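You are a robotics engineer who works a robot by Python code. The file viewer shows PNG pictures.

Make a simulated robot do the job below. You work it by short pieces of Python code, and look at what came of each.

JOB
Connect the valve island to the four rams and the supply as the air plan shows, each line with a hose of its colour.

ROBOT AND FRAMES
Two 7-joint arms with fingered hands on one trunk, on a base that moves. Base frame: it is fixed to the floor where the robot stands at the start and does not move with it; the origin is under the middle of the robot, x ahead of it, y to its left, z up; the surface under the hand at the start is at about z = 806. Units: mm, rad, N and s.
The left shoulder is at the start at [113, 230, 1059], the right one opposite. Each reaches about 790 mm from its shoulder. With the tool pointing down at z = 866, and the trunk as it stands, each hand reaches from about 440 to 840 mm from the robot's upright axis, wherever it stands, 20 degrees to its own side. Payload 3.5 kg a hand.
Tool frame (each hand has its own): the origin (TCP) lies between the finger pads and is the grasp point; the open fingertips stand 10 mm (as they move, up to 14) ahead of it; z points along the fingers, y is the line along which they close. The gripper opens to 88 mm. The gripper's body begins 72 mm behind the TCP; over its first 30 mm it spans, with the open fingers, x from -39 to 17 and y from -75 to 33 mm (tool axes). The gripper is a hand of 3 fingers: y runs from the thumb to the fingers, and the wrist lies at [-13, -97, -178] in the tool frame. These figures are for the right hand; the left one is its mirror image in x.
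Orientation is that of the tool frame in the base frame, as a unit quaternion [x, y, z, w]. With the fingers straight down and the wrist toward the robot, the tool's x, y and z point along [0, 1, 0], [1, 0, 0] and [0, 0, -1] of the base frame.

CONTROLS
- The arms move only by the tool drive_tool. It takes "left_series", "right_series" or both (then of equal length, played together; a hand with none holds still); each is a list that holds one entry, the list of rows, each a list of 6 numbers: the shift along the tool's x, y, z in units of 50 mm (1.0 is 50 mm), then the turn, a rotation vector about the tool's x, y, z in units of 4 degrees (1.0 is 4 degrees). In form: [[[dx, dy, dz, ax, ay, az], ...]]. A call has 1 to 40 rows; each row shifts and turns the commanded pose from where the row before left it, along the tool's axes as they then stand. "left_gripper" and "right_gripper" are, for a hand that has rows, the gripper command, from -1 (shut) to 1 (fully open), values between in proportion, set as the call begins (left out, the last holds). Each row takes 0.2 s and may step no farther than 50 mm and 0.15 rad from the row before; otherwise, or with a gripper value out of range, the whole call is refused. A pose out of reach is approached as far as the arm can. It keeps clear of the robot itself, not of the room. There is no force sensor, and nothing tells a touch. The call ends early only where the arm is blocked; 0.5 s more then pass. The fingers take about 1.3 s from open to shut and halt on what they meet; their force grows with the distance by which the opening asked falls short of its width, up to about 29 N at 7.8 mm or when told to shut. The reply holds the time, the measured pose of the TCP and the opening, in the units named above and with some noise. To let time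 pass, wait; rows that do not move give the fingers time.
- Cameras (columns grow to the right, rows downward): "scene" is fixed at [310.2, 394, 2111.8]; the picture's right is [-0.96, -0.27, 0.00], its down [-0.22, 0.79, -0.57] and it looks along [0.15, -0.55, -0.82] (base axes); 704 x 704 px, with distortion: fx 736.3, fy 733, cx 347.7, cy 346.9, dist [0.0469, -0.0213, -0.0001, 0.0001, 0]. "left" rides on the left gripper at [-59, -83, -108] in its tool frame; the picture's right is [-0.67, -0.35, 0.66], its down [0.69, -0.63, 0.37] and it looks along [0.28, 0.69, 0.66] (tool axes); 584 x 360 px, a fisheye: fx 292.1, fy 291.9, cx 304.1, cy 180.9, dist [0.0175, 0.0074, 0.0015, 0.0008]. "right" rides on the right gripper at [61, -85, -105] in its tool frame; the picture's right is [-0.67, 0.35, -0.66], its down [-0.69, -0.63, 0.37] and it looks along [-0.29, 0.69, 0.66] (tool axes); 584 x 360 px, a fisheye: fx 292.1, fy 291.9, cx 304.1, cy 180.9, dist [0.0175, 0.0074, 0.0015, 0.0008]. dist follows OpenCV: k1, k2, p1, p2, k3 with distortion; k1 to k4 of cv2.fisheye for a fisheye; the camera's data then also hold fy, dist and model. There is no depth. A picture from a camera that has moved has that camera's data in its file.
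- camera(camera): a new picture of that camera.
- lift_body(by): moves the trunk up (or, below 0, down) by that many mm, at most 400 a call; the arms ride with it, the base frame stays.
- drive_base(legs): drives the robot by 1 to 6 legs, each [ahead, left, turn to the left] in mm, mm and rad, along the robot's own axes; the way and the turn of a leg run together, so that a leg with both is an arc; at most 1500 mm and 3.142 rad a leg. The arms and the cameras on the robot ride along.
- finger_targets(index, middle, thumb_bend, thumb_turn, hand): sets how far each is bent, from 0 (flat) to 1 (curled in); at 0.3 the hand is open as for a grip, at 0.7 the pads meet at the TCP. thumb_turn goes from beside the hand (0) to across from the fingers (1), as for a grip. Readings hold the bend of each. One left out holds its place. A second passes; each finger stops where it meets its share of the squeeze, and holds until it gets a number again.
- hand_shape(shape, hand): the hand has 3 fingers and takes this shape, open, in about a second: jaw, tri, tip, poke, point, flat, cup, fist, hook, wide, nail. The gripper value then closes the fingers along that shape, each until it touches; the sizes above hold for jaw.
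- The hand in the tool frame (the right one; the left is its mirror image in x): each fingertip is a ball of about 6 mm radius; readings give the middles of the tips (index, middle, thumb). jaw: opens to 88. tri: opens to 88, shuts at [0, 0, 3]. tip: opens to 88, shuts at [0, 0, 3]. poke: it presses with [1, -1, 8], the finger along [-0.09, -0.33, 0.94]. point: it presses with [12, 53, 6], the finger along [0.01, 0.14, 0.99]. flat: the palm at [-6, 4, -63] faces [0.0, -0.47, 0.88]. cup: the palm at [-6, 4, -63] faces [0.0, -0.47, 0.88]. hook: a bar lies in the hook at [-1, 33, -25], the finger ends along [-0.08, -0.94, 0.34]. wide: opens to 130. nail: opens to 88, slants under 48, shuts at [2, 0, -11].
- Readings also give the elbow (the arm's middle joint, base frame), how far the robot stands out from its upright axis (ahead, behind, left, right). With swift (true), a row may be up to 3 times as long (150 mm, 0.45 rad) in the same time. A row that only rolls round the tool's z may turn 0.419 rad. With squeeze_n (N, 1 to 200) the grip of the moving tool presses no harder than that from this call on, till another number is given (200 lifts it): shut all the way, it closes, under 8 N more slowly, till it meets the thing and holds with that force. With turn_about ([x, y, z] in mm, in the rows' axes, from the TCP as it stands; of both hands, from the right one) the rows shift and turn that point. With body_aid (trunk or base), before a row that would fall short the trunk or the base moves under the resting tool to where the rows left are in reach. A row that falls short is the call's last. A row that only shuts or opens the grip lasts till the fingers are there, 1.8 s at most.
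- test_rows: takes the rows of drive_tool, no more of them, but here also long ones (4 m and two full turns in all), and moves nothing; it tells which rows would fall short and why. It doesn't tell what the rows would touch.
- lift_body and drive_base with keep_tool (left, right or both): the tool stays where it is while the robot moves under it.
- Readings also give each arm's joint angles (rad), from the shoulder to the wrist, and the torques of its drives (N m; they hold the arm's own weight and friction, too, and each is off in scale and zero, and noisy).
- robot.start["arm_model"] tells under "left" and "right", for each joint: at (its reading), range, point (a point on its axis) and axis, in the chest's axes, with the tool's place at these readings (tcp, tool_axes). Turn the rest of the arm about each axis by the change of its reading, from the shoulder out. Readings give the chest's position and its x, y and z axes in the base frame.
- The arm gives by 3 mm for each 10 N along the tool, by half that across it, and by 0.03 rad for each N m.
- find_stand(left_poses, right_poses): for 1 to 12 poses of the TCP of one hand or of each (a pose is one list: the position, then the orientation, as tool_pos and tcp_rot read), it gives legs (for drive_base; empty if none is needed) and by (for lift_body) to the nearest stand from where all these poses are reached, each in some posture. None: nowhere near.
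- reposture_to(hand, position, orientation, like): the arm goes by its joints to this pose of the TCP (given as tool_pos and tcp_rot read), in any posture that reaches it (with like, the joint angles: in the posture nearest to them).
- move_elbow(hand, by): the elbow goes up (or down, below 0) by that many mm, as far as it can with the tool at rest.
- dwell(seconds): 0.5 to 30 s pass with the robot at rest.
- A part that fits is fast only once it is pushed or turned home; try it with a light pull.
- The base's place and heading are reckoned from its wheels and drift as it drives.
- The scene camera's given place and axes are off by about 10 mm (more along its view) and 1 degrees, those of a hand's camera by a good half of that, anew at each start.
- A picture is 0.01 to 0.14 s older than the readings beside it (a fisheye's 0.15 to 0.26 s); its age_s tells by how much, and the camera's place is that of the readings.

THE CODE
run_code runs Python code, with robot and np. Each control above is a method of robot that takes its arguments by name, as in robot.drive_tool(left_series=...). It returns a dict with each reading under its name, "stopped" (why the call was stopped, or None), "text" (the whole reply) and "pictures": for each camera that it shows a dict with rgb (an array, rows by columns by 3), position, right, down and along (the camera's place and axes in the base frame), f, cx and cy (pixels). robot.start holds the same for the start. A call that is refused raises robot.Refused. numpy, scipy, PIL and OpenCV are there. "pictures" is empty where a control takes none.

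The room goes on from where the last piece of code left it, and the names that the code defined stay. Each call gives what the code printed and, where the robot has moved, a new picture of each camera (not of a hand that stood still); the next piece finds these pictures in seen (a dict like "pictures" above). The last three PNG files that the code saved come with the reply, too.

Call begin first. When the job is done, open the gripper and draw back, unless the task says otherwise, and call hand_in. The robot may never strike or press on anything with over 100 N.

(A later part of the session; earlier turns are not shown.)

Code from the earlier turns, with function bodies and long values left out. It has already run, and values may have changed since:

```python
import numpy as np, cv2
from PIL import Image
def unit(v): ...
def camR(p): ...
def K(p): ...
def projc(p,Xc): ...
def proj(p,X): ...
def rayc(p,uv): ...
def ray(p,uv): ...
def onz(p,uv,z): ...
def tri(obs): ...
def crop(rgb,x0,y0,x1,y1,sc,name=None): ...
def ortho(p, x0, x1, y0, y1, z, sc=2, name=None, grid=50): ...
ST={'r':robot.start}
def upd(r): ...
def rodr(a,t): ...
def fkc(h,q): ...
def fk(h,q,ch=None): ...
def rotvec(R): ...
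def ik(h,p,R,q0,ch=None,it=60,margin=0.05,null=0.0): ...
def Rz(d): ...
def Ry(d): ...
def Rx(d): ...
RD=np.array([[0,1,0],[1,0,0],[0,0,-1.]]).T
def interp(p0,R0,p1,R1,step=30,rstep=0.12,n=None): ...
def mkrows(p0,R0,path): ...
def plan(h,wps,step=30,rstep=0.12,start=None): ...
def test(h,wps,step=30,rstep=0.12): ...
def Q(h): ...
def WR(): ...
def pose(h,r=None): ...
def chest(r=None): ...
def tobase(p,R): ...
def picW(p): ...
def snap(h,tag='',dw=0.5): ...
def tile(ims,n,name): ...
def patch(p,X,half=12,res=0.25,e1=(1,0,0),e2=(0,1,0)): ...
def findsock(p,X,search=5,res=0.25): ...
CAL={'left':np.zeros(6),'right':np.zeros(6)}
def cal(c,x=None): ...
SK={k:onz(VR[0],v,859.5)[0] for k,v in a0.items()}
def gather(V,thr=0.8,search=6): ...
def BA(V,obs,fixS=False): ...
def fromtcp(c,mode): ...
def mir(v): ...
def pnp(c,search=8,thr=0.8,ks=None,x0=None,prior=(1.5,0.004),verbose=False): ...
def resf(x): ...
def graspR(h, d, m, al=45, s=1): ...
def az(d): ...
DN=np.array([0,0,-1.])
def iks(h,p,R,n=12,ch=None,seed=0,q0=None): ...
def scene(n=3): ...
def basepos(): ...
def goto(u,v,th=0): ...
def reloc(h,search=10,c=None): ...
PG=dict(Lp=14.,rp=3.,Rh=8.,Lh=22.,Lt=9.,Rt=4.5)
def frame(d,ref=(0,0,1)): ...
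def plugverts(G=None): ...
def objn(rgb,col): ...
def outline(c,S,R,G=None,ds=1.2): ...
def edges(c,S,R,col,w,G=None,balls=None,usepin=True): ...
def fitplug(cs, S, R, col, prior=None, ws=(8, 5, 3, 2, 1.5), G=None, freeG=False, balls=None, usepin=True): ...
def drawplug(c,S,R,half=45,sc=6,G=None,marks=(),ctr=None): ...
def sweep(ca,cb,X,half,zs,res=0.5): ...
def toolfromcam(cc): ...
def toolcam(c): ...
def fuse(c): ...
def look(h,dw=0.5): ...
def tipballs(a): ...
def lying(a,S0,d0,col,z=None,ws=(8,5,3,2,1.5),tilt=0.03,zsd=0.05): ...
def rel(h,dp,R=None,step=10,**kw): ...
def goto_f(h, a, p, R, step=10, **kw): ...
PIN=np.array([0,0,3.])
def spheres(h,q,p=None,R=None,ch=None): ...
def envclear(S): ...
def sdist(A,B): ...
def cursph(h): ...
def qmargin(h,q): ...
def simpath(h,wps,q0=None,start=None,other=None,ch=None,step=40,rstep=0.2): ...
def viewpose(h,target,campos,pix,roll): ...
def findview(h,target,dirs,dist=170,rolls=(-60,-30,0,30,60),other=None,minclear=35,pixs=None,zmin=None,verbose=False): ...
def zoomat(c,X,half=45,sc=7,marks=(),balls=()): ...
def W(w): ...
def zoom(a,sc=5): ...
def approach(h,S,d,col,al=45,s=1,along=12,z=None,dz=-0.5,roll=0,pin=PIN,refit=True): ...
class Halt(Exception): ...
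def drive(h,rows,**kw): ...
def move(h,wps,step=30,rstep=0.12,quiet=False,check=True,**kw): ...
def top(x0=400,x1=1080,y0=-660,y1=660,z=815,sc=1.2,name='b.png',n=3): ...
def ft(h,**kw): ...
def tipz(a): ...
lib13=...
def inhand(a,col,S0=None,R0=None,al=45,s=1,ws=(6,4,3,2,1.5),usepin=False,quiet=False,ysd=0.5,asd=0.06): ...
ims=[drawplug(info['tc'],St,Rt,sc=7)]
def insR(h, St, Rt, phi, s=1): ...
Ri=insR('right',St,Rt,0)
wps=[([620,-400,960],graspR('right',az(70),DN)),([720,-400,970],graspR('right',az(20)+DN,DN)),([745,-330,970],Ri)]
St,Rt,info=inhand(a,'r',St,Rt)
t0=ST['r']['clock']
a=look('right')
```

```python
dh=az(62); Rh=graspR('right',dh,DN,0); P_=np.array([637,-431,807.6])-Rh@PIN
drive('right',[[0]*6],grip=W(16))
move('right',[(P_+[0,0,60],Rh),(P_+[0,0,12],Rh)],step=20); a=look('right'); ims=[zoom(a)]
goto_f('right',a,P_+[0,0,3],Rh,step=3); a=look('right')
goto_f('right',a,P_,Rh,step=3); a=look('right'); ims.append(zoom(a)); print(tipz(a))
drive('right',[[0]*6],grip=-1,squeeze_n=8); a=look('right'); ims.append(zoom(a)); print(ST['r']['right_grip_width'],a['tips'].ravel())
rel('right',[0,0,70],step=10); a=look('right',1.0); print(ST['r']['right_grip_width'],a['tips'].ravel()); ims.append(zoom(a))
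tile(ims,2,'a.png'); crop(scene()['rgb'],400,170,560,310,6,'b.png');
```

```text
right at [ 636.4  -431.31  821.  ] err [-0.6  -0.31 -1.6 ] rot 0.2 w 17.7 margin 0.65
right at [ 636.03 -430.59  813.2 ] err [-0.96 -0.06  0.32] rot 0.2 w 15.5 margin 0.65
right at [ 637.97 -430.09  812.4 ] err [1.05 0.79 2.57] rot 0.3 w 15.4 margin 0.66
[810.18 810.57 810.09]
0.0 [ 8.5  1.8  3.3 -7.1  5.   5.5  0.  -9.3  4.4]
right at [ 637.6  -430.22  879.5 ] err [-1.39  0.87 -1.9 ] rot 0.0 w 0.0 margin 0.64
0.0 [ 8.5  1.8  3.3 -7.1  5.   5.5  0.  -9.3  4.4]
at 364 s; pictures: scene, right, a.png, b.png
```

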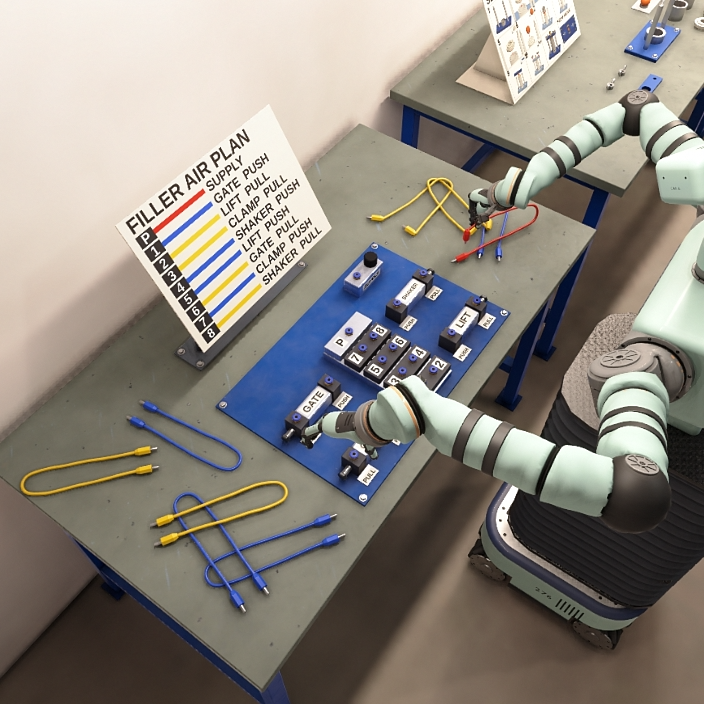

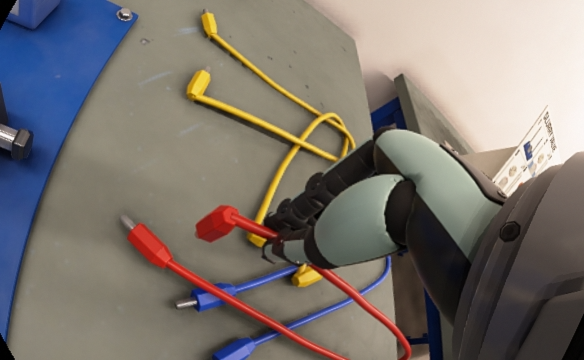

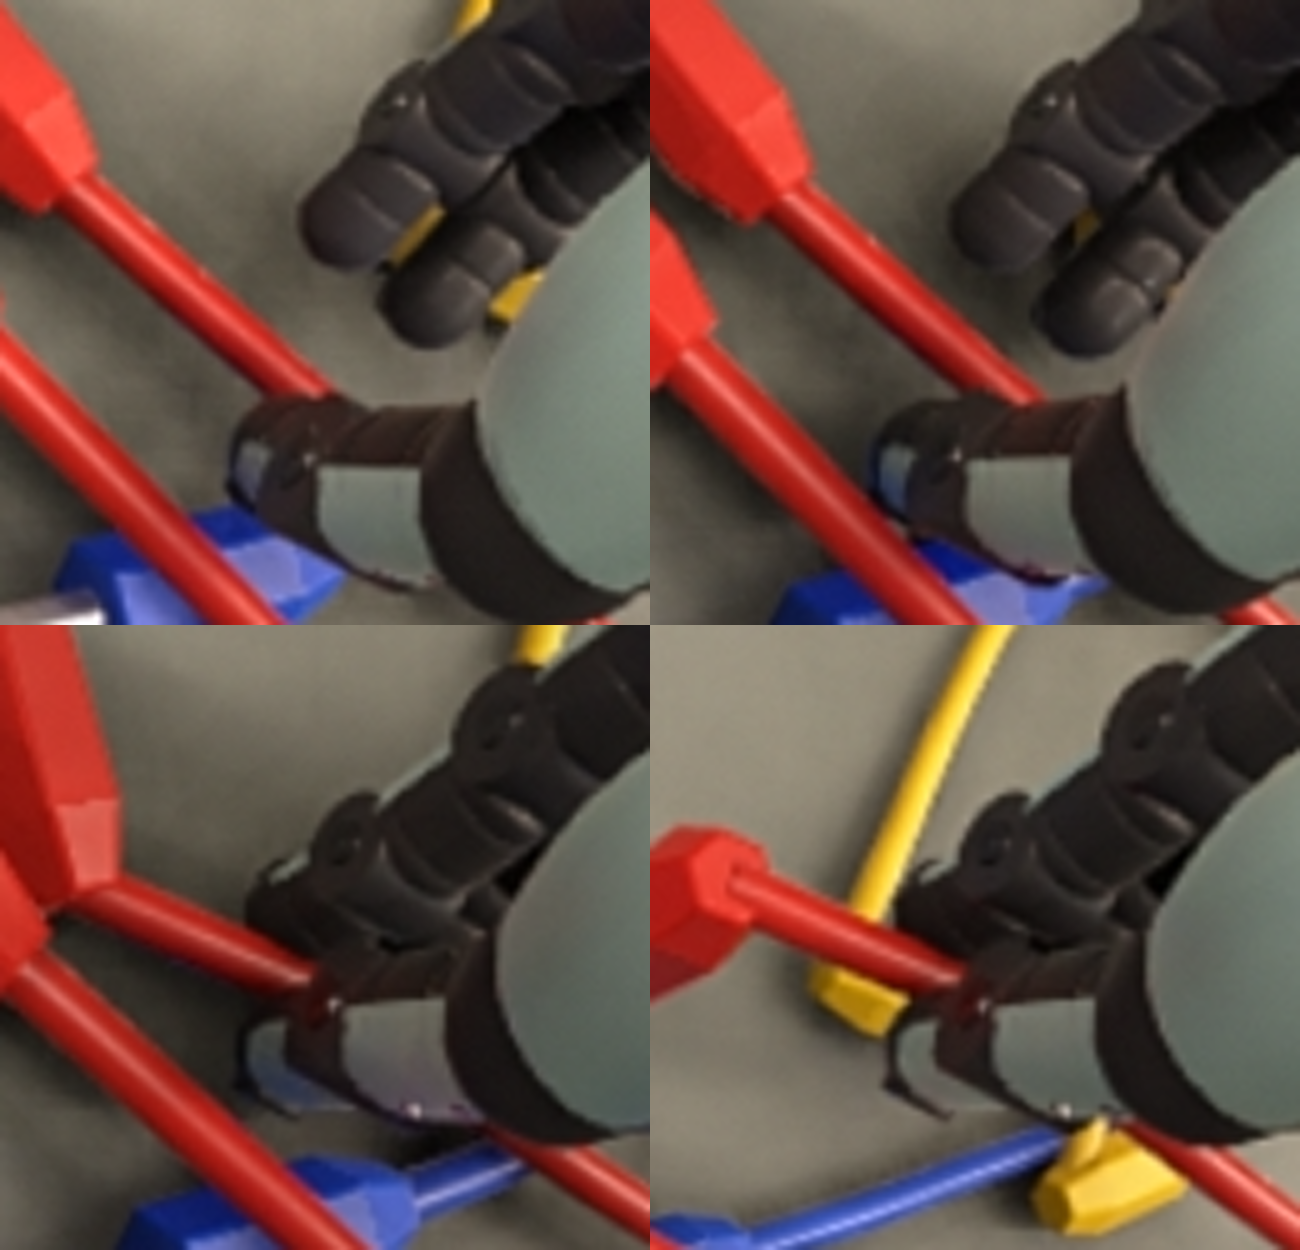

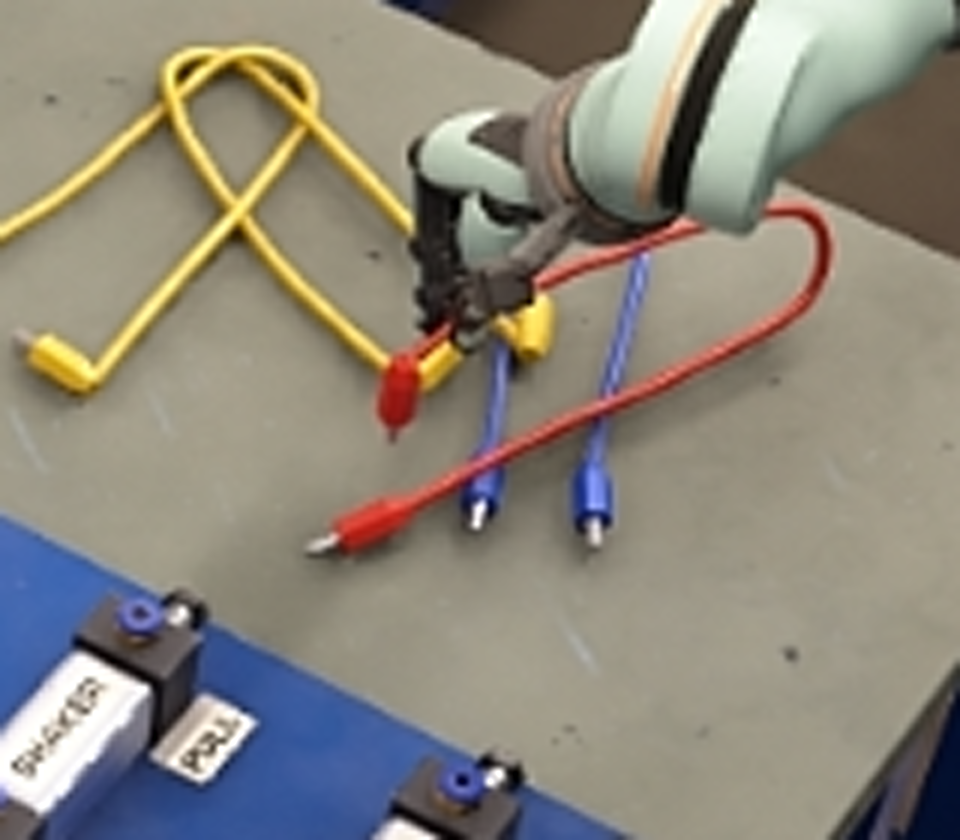

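```python
move('right',[([660,-380,950],None)],step=20); a=look('right',1.0)
p,R=pose('right'); Xp=p+R@np.array([33,-8,20.])
V=findview('left',Xp,[az(110)+[0,0,.2],az(130)+[0,0,.2],az(150)+[0,0,.2],az(120)+[0,0,.5]],dist=190,verbose=True)
move('left',[V[0][1:3]],step=40); b=look('left'); a=look('right')
tile([zoomat(b,Xp,60,6),zoomat(a,Xp,60,6)],2,'a.png'); print(proj(b,Xp),proj(a,Xp),a['tips'].ravel())
```

```text
right at [ 658.62 -380.43  951.  ] err [-1.38 -0.43  1.  ] rot 0.0 w 0.0 margin 0.66
2.59 [ 709.09 -282.76  959.36] [ 1.46  0.63 -1.52  1.18  0.42  0.48  0.84] (np.float64(74.47727777867148), np.float64(66.48144022377603), 0, 0)
2.39 [ 721.06 -269.65  957.13] [ 1.55  0.69 -1.55  1.37  0.62  0.05  0.5 ] (np.float64(70.55520105512561), np.float64(53.83034255033874), 0, 30)
2.37 [ 707.94 -276.22  926.64] [ 1.5   0.58 -1.74  1.08  0.73  0.6   1.08] (np.float64(43.42375864291073), np.float64(94.33500397997943), 0, -30)
2.31 [ 715.65 -263.12  917.2 ] [ 1.73  0.58 -2.    1.19  0.91  0.4   0.81] (np.float64(38.7167321849422), np.float64(91.49323293765582), 0, 0)
left at [ 707.28 -284.9   960.7 ] err [-1.81 -2.14  1.34] rot 0.3 w 86.0 margin 0.90
[[419.41 174.04]] [[214.92 216.26]] [ 8.5  1.8  3.3 -7.1  5.   5.5  0.  -8.8  3.8]
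at 373 s; pictures: scene, right, left, a.png
```

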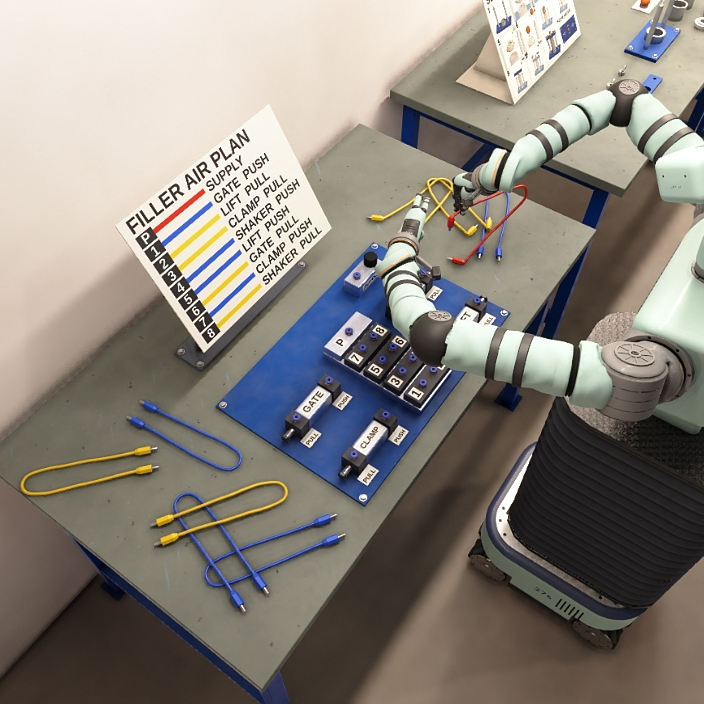

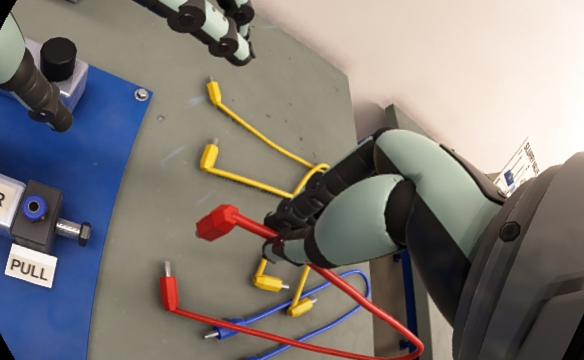

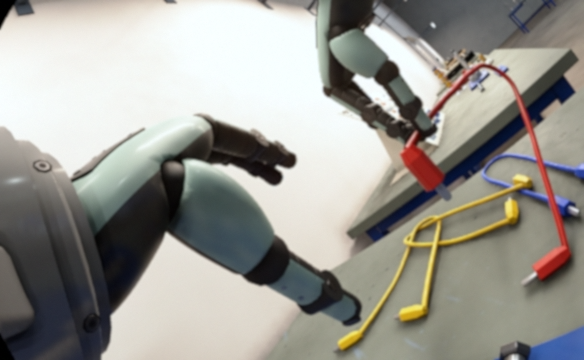

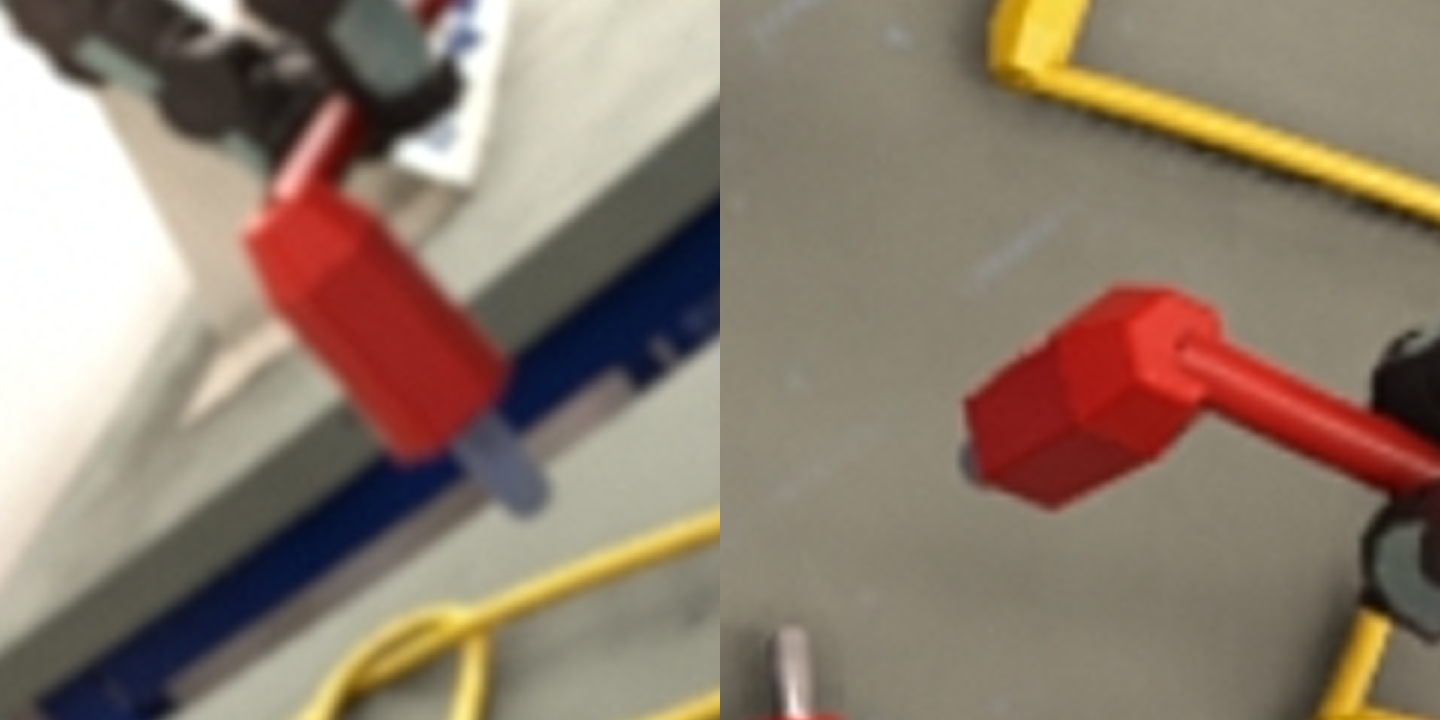

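```python
uvL=lambda q:proj(b,Xp)[0]+np.array(q)/6-60; uvR=lambda q:proj(a,Xp)[0]+np.array(q)/6-60
T1,e1=tri([(b,uvL((535,508))),(a,uvR((975-720,462)))]); T2,e2=tri([(b,uvL((280,205))),(a,uvR((1180-720,340)))]); print(T1,e1,T2,e2,unit(T1-T2),np.linalg.norm(T1-T2))
dd=unit(T1-T2); best=None
for ro in [0,20,40]:
    S,R,info=fitplug([a,b],T1-14.2*dd,frame(dd)@Rz(ro),'r',ws=(4,3,2,1.5),usepin=False); print(S,R[:,2],info['rms'],info['sd'])
    if best is None or info['rms']<best[2]['rms']: best=(S,R,info)
S,R,info=best
tile([drawplug(b,S,R,sc=7),drawplug(a,S,R,sc=7)],2,'a.png')
```

```text
[ 663.09 -347.6   906.05] [-0.18  0.09  0.01  0.19] [ 663.32 -348.73  948.97] [-1.13  0.6   0.05  0.98] [-0.01  0.03 -1.  ] 42.92959532964949
[ 664.05 -350.23  919.2 ] [ 0.02  0.   -1.  ] 0.40585879767597405 [0.12 0.19 0.12 0.01 0.01 0.02]
[ 664.   -350.31  919.35] [ 0.02  0.01 -1.  ] 0.38056760789302574 [0.12 0.22 0.14 0.01 0.01 0.02]
[ 663.66 -349.46  920.14] [ 0.05 -0.1  -0.99] 0.43511913031276006 [0.1  0.17 0.14 0.01 0.01 0.02]
at 373 s; pictures: a.png
```

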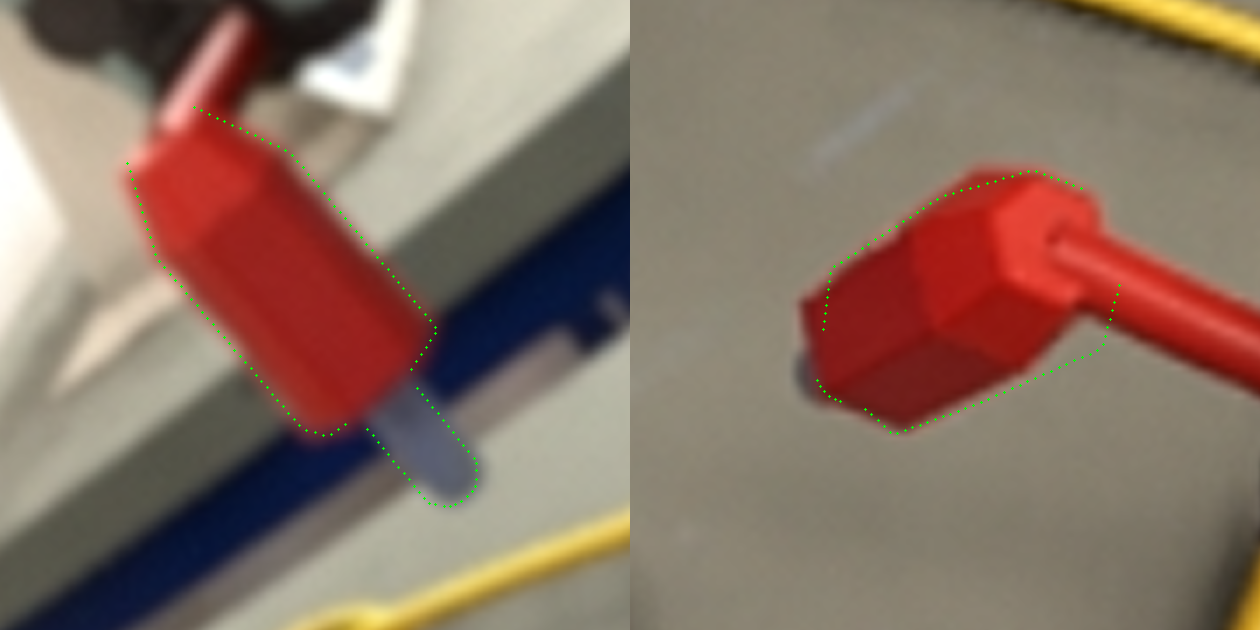

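```python
St=a['fR'].T@(S-a['fp']); print('shoulder in tool',St)
move('left',[([560,0,1050],RD),([520,200,1050],RD)],step=45)
def goto(u,v,th=0,**kw):
    p,t=basepos(); d=Rz(-t)@np.array([u-p[0],v-p[1],0])
    r=upd(robot.drive_base(legs=[[float(d[0]),float(d[1]),float(np.radians(th-t))]],**kw))
    print('base',basepos(),r['stopped'])
    if r['stopped']: raise Halt(r['stopped'])
goto(120,-90,keep_tool='right'); print(pose('right')[0],Q('right'))
Rh=graspR('right',az(90),DN,0); tgt=SK['S']+[0,0,14.2+25]-Rh@St
move('right',[([740,-330,960],graspR('right',az(75),DN,0)),(tgt+[0,-40,30],Rh),(tgt,Rh)],step=20); a=look('right',1.0); print(a['tips'].ravel())
crop(scene()['rgb'],330,150,560,330,5,'b.png');
```

```text
shoulder in tool [ 29.69 -10.64  31.26]
left at [ 521.24  204.13 1045.  ] err [ 1.24  4.13 -5.  ] rot 0.7 w 86.0 margin 0.40
base (array([123.88, -85.21]), np.float64(-0.026889586693678212)) None
[ 659.53 -383.18  950.7 ] [ 1.5   1.34 -1.43  1.98  1.42 -1.55  2.07]
right at [ 794.74 -181.82  929.2 ] err [-0.02  0.22  1.04] rot 0.2 w 0.0 margin 1.05
[ 8.5  1.8  3.3 -7.1  5.   5.5  0.  -8.8  3.8]
at 386 s; pictures: scene, right, left, b.png
```

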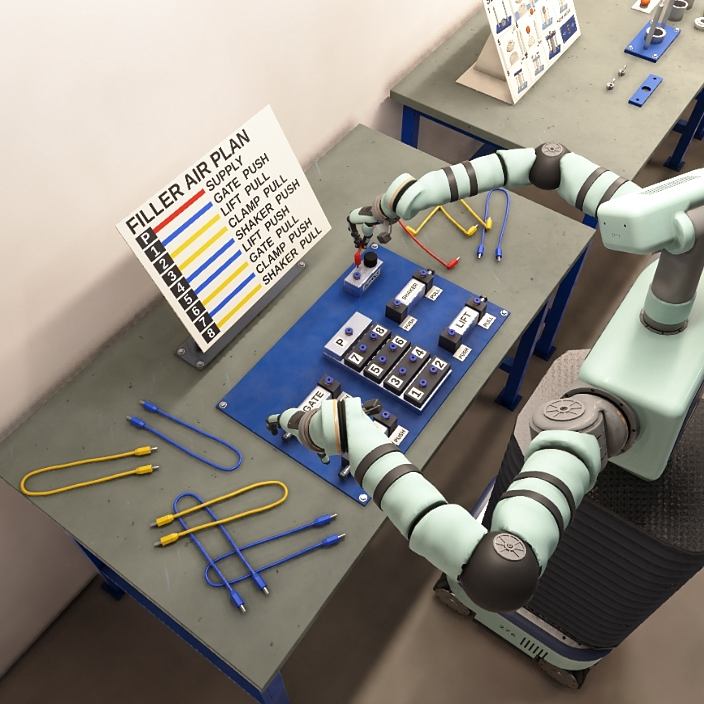

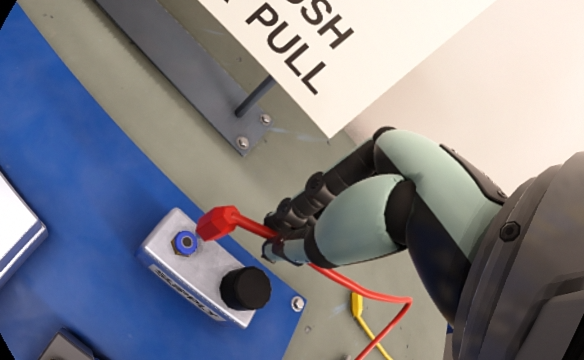

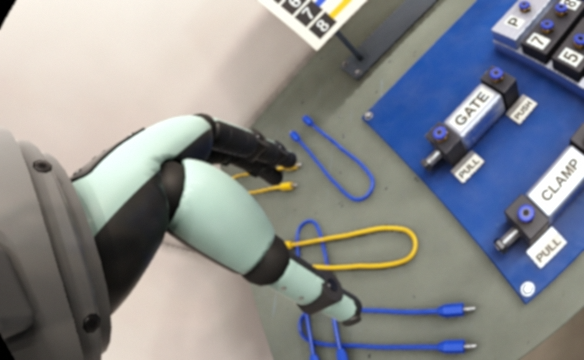

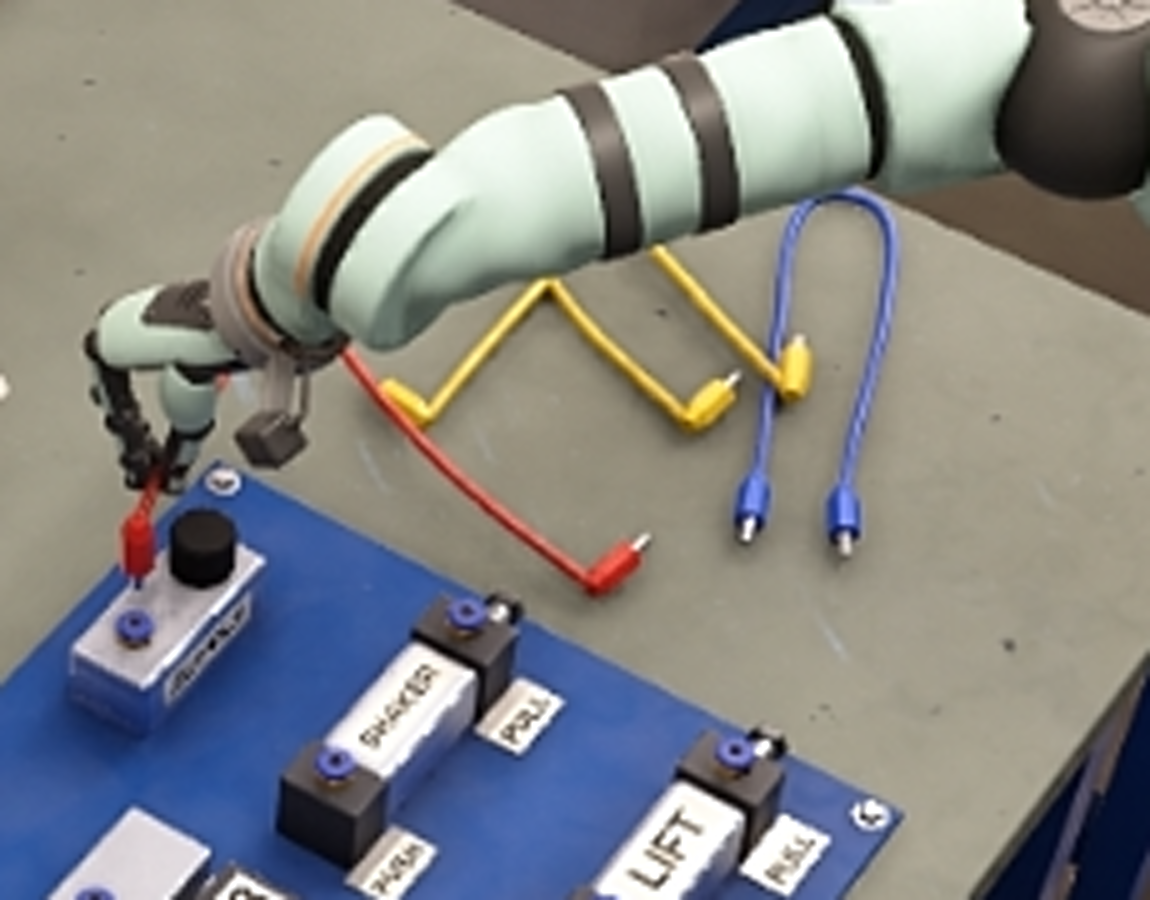

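```python
Xp=SK['S']+[0,0,12]
V=findview('left',Xp,[az(100)+[0,0,.55],az(115)+[0,0,.55],az(90)+[0,0,.55],az(130)+[0,0,.5]],dist=200,verbose=True,minclear=25)
move('left',[V[0][1:3]],step=40); b=look('left'); a=look('right')
def refine(a,search=5,thr=0.75,prior=(1.5,0.002),ks=None,quiet=False):
    raw=a['raw']; R=camR(raw); x0=np.r_[R.T@(a['position']-raw['position']),CAL[a['h']][3:]]
    x,o,f=pnp(raw,search,thr,ks=ks,x0=x0,prior=prior); c=cal(raw,x)
    for k in ['tips','raw']: c[k]=a[k]
    c['fp'],c['fR']=toolfromcam(c); c['used']=[k for k,_,_ in o]
    if not quiet: print(a['h'],'refine',[(k,round(s,2)) for k,_,s in o],c['position']-a['position'],None if f is None else round(float(np.abs(f).max()),2))
    return c
a=refine(a); b=refine(b)
S,R,info=fitplug([a,b],a['fR']@St+a['fp'],frame(DN)@Rz(20),'r',ws=(5,3,2,1.5),usepin=False,prior=lambda s,r:r[:2,2]/0.02); print(S-SK['S'],R[:,2],info['rms'])
tile([drawplug(b,S,R,sc=7,marks=[SK['S']],half=55),drawplug(a,S,R,sc=7,marks=[SK['S']],half=55)],2,'a.png')
```

```text
2.28 [820.97 -54.98 880.36] [ 1.35  0.33 -0.81  0.54  1.93 -0.95 -0.59] (np.float64(40.1815767891095), np.float64(87.07102198661066), 1, 0)
2.22 [801.6  -77.23 913.91] [ 1.59  0.65 -1.78  1.14  1.06  0.16  0.63] (np.float64(52.93205609689053), np.float64(68.03862651094215), 3, 0)
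2.2 [794.28 -48.48 877.5 ] [ 1.32  0.62 -1.23  1.13  1.45 -0.55  0.27] (np.float64(39.858394991886975), np.float64(79.6387285433598), 3, 0)
2.17 [792.89 -65.06 884.07] [ 1.47  0.66 -1.69  1.13  1.15  0.12  0.96] (np.float64(36.87868734538962), np.float64(83.70202922327658), 3, -30)
left at [818.47 -58.41 880.2 ] err [-2.5  -3.43 -0.16] rot 0.2 w 86.0 margin 0.63
right refine [('S', 0.9)] [-0.14 -0.97  0.08] 0.0
left refine [('S', 0.87)] [ 0.35 -0.25  0.6 ] 0.0
[-1.58 -0.11 40.88] [-0.  0. -1.] 0.37687315052102305
at 391 s; pictures: scene, left, a.png
```

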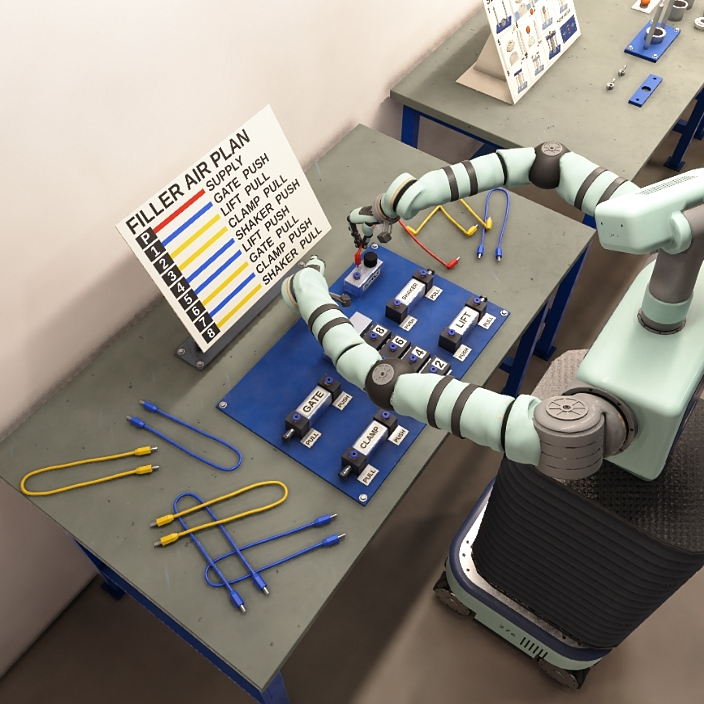

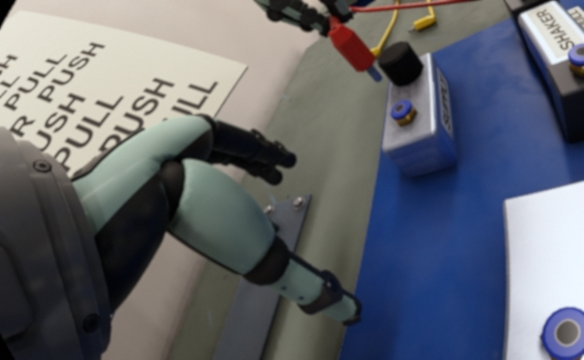

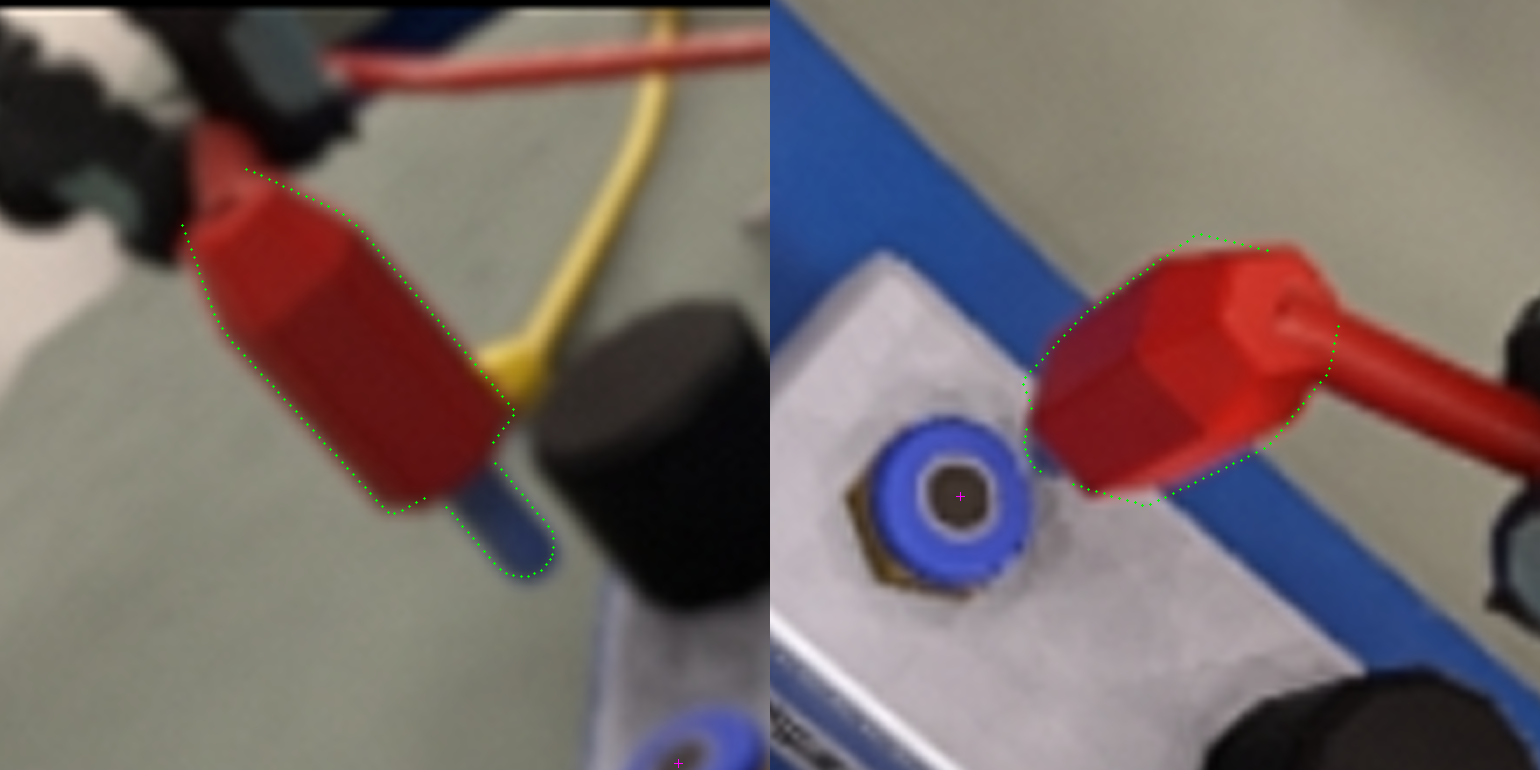

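```python
def score(cs,S,R,col,G=None,balls=None):
    tot=0;n=0
    for c in cs:
        O=outline(c,S,R,G); O=O[O[:,0]==0]
        im=objn(c['rgb'].astype(np.float32),col)
        f=lambda t:cv2.remap(im,(O[:,6:7]+t*O[:,4:5]).astype(np.float32),(O[:,7:8]+t*O[:,5:6]).astype(np.float32),cv2.INTER_LINEAR)[:,0]
        tot+=((f(-0.7)-f(0.7))*O[:,8]).sum(); n+=O[:,8].sum()
    return tot/n
def hang(cs,S0,col,d0=DN,asd=0.02,rolls=(0,15,30,45),ws=(5,3,2,1.5),prior=None,**kw):
    best=None
    for ro in rolls:
        pr=lambda s,r:np.r_[np.cross(r[:,2],d0)/asd,prior(s,r) if prior else []]
        S,R,info=fitplug(cs,S0,frame(d0)@Rz(ro),col,ws=ws,usepin=False,prior=pr,**kw); info['score']=score(cs,S,R,col,info['G'])
        if best is None or info['score']>best[2]['score']: best=(S,R,info)
    return best
S,R,info=hang([a,b],S,'r',freeG=True); print(S-SK['S'],R[:,2],info['rms'],info['score'],{k:round(float(v),2) for k,v in info['G'].items()})
tile([drawplug(b,S,R,sc=7,marks=[SK['S']],half=55,G=info['G']),drawplug(a,S,R,sc=7,marks=[SK['S']],half=55,G=info['G'])],2,'a.png')
print(tri([(a,np.array([250,290.])),(b,np.array([393,52.]))]))
```

```text
[-1.77 -0.12 40.39] [-0.02  0.   -1.  ] 0.2277545354830007 35.07020783205789 {'Lp': 14.2, 'rp': 3.0, 'Rh': 7.52, 'Lh': 21.73, 'Lt': 6.03, 'Rt': 5.34}
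(array([ 781.37, -205.93,  871.18]), array([ 0.53, -1.1 ,  1.31, -0.45]))
at 391 s; pictures: a.png
```

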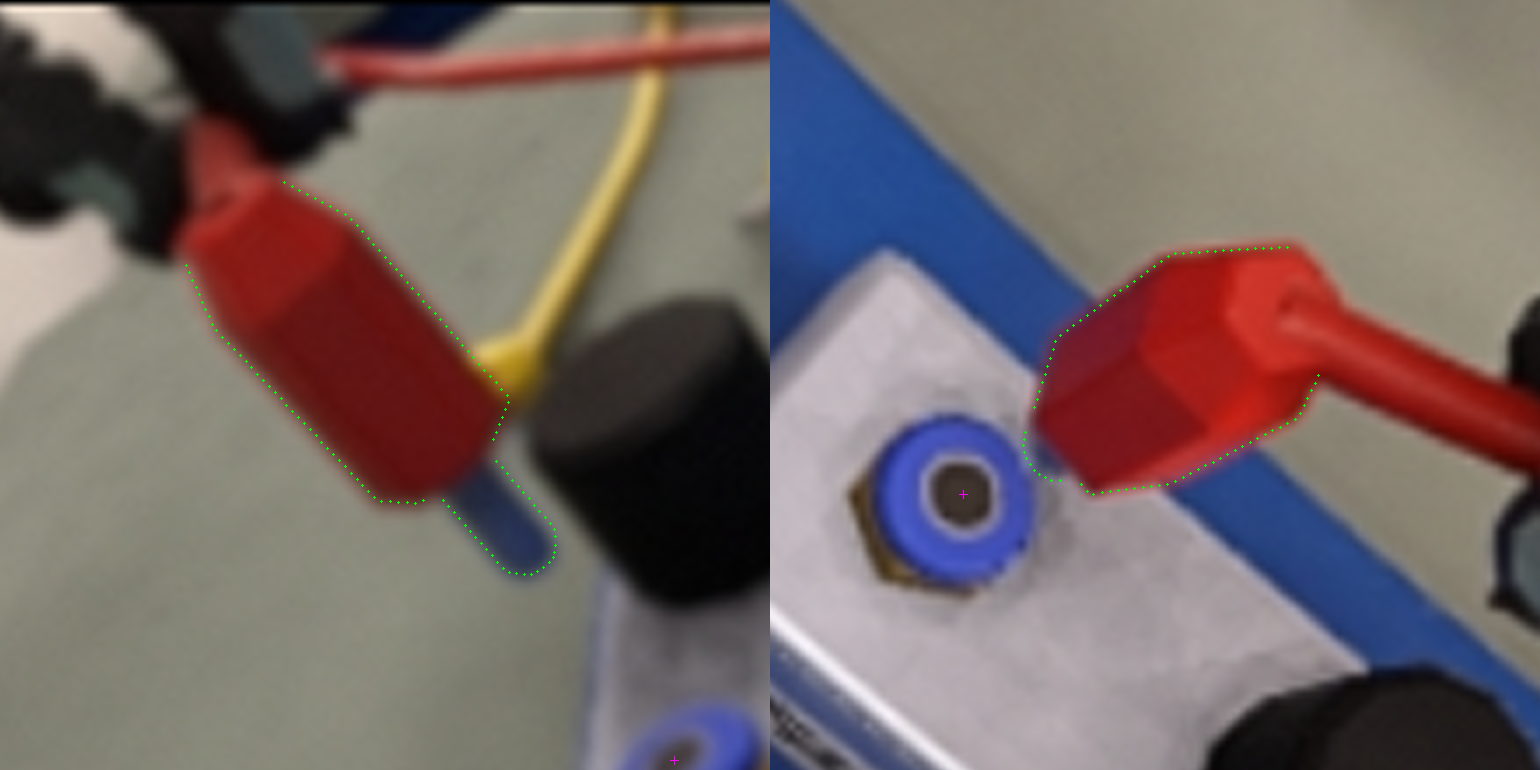

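```python
PG.update(Rh=7.7,Lh=21.6,Lt=8.0,Rt=4.7)
def meas(S0,col,k,ref=True,**kw):
    global a,b
    a=look('right'); b=look('left')
    if ref: a=refine(a,quiet=True); b=refine(b,quiet=True)
    S,R,info=hang([a,b],S0,col,**kw); print('shoulder',S-SK[k],'dir',R[:,2],'rms %.2f'%info['rms'],a.get('used'),b.get('used'))
    return S,R,info
tg=SK['S']+[0,0,14.2+12]; rel('right',tg-S,step=4)
S,R,info=meas(tg,'r','S'); ims=[drawplug(b,S,R,sc=5,marks=[SK['S']]),drawplug(a,S,R,sc=5,marks=[SK['S']])]
tg=SK['S']+[0,0,14.2+3]; rel('right',tg-S,step=3)
bb=b
a=look('right',1); b=refine(look('left'))
S,R,info=hang([b],tg,'r',prior=lambda s,r:np.r_[(s-tg)[1]/0.3]); print(S-SK['S'],R[:,2])
ims+=[drawplug(b,S,R,sc=5,marks=[SK['S']]),drawplug(a,S,R,sc=5,marks=[SK['S']])]; tile(ims,4,'a.png')
```

```text
right at [ 796.38 -182.81  915.5 ] err [-0.79 -1.04  0.49] rot 0.0 w 0.0 margin 1.04
shoulder [-0.47  0.91 27.01] dir [ 0.01 -0.01 -1.  ] rms 0.28 ['S'] ['S']
right at [ 796.94 -182.29  905.4 ] err [ 0.09  1.44 -0.39] rot 0.0 w 0.0 margin 1.04
left refine [] [ 0. -0.  0.] None
[-0.9  -0.03 15.2 ] [-0.01 -0.   -1.  ]
at 397 s; pictures: scene, right, a.png
```

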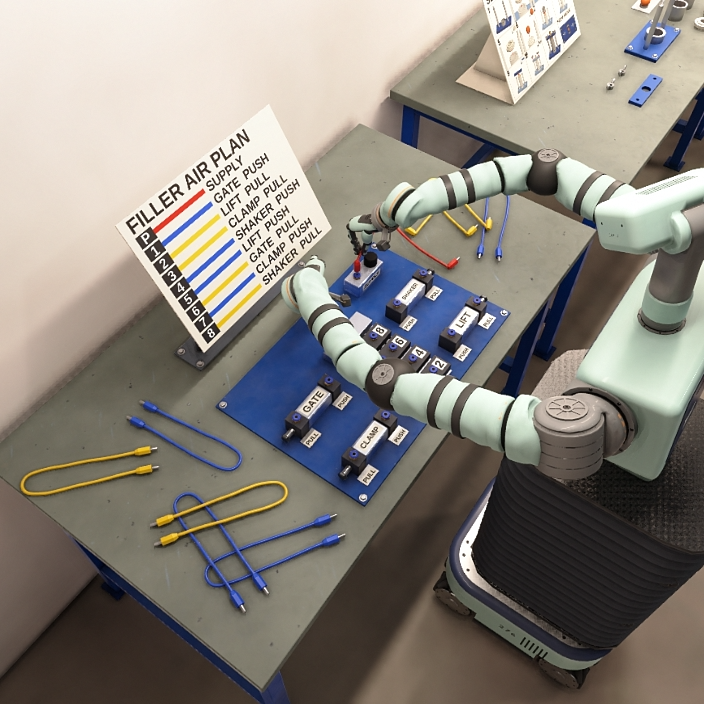

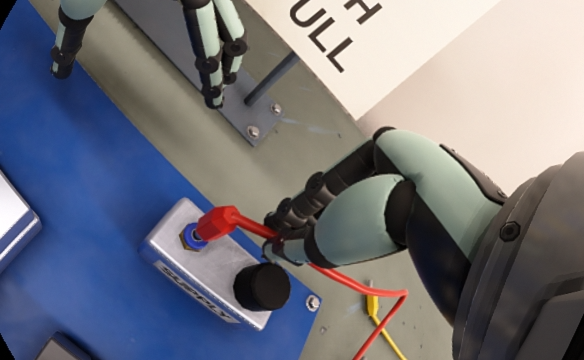

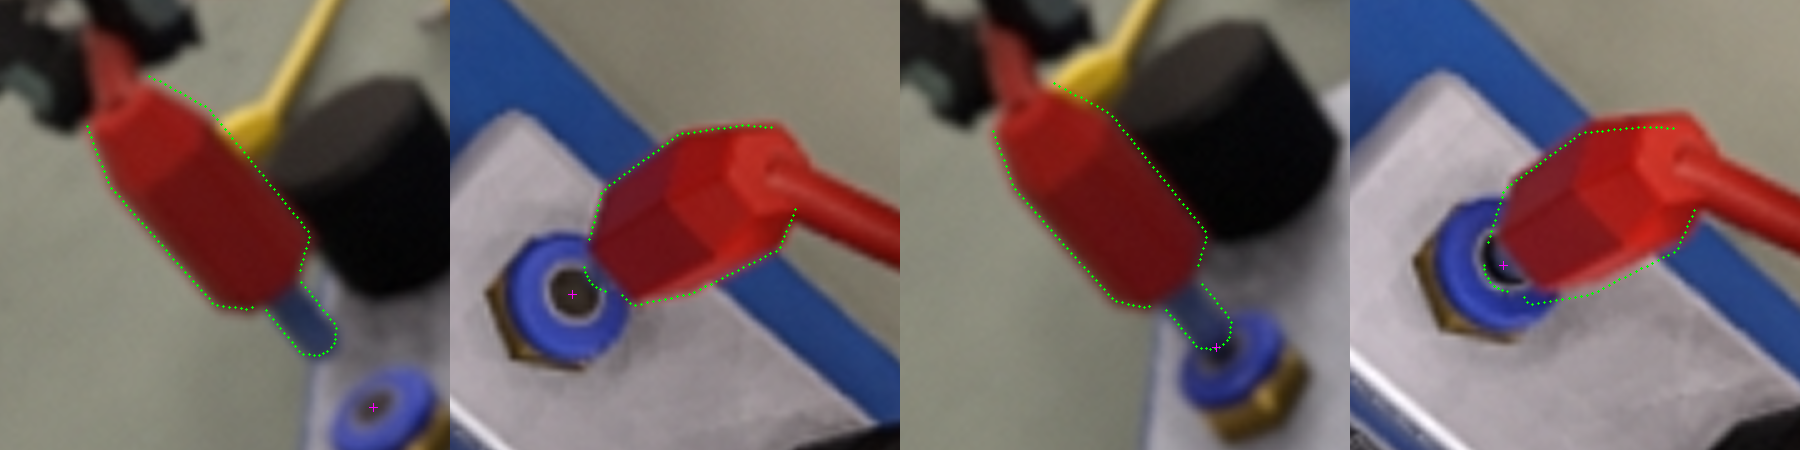

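```python
def still(h,ref):
    c=dict(ref); c['rgb']=robot.camera(camera=h)['pictures'][h]['rgb']; return c
ims=[]; ims2=[]; S=tg.copy()
for i in range(5):
    rel('right',[0,0,-3],quiet=True); a=look('right'); b=still('left',bb)
    S,R,info=hang([b],S-[0,0,2],'r',asd=0.1,prior=lambda s,r:np.r_[(s-tg)[1]/0.3]); print(a['fp'],S-SK['S'],R[:,2],ST['r']['right_joint torques'])
    ims.append(zoomat(b,SK['S']+[0,0,22],40,4.5)); ims2.append(zoomat(a,SK['S']+[0,-10,22],50,3.6))
tile(ims+ims2,5,'a.png')
```

```text
[ 796.66 -182.91  901.94] [-0.51 -0.02 13.56] [ 0.04 -0.09 -1.  ] [16.75, 4.48, 5.5, -0.01, -0.25, 0.06, 0.0]
[ 796.16 -181.64  899.58] [-0.6  -0.04 12.7 ] [ 0.04 -0.08 -1.  ] [16.53, 4.5, 5.19, -0.1, -0.25, 0.03, 0.02]
[ 796.18 -182.53  896.76] [-1.27  0.02 12.18] [ 0.04  0.01 -1.  ] [16.19, 4.29, 4.96, 0.01, -0.24, 0.02, 0.0]
[ 796.43 -183.34  892.08] [-1.42  0.08 12.1 ] [ 0.03  0.04 -1.  ] [16.0, 4.1, 4.88, -0.05, -0.2, 0.0, -0.02]
[ 796.98 -182.71  890.99] [-1.66  0.12 12.21] [ 0.02  0.05 -1.  ] [15.85, 4.39, 4.85, 0.02, -0.24, -0.01, -0.01]
at 402 s; pictures: scene, right, a.png
```

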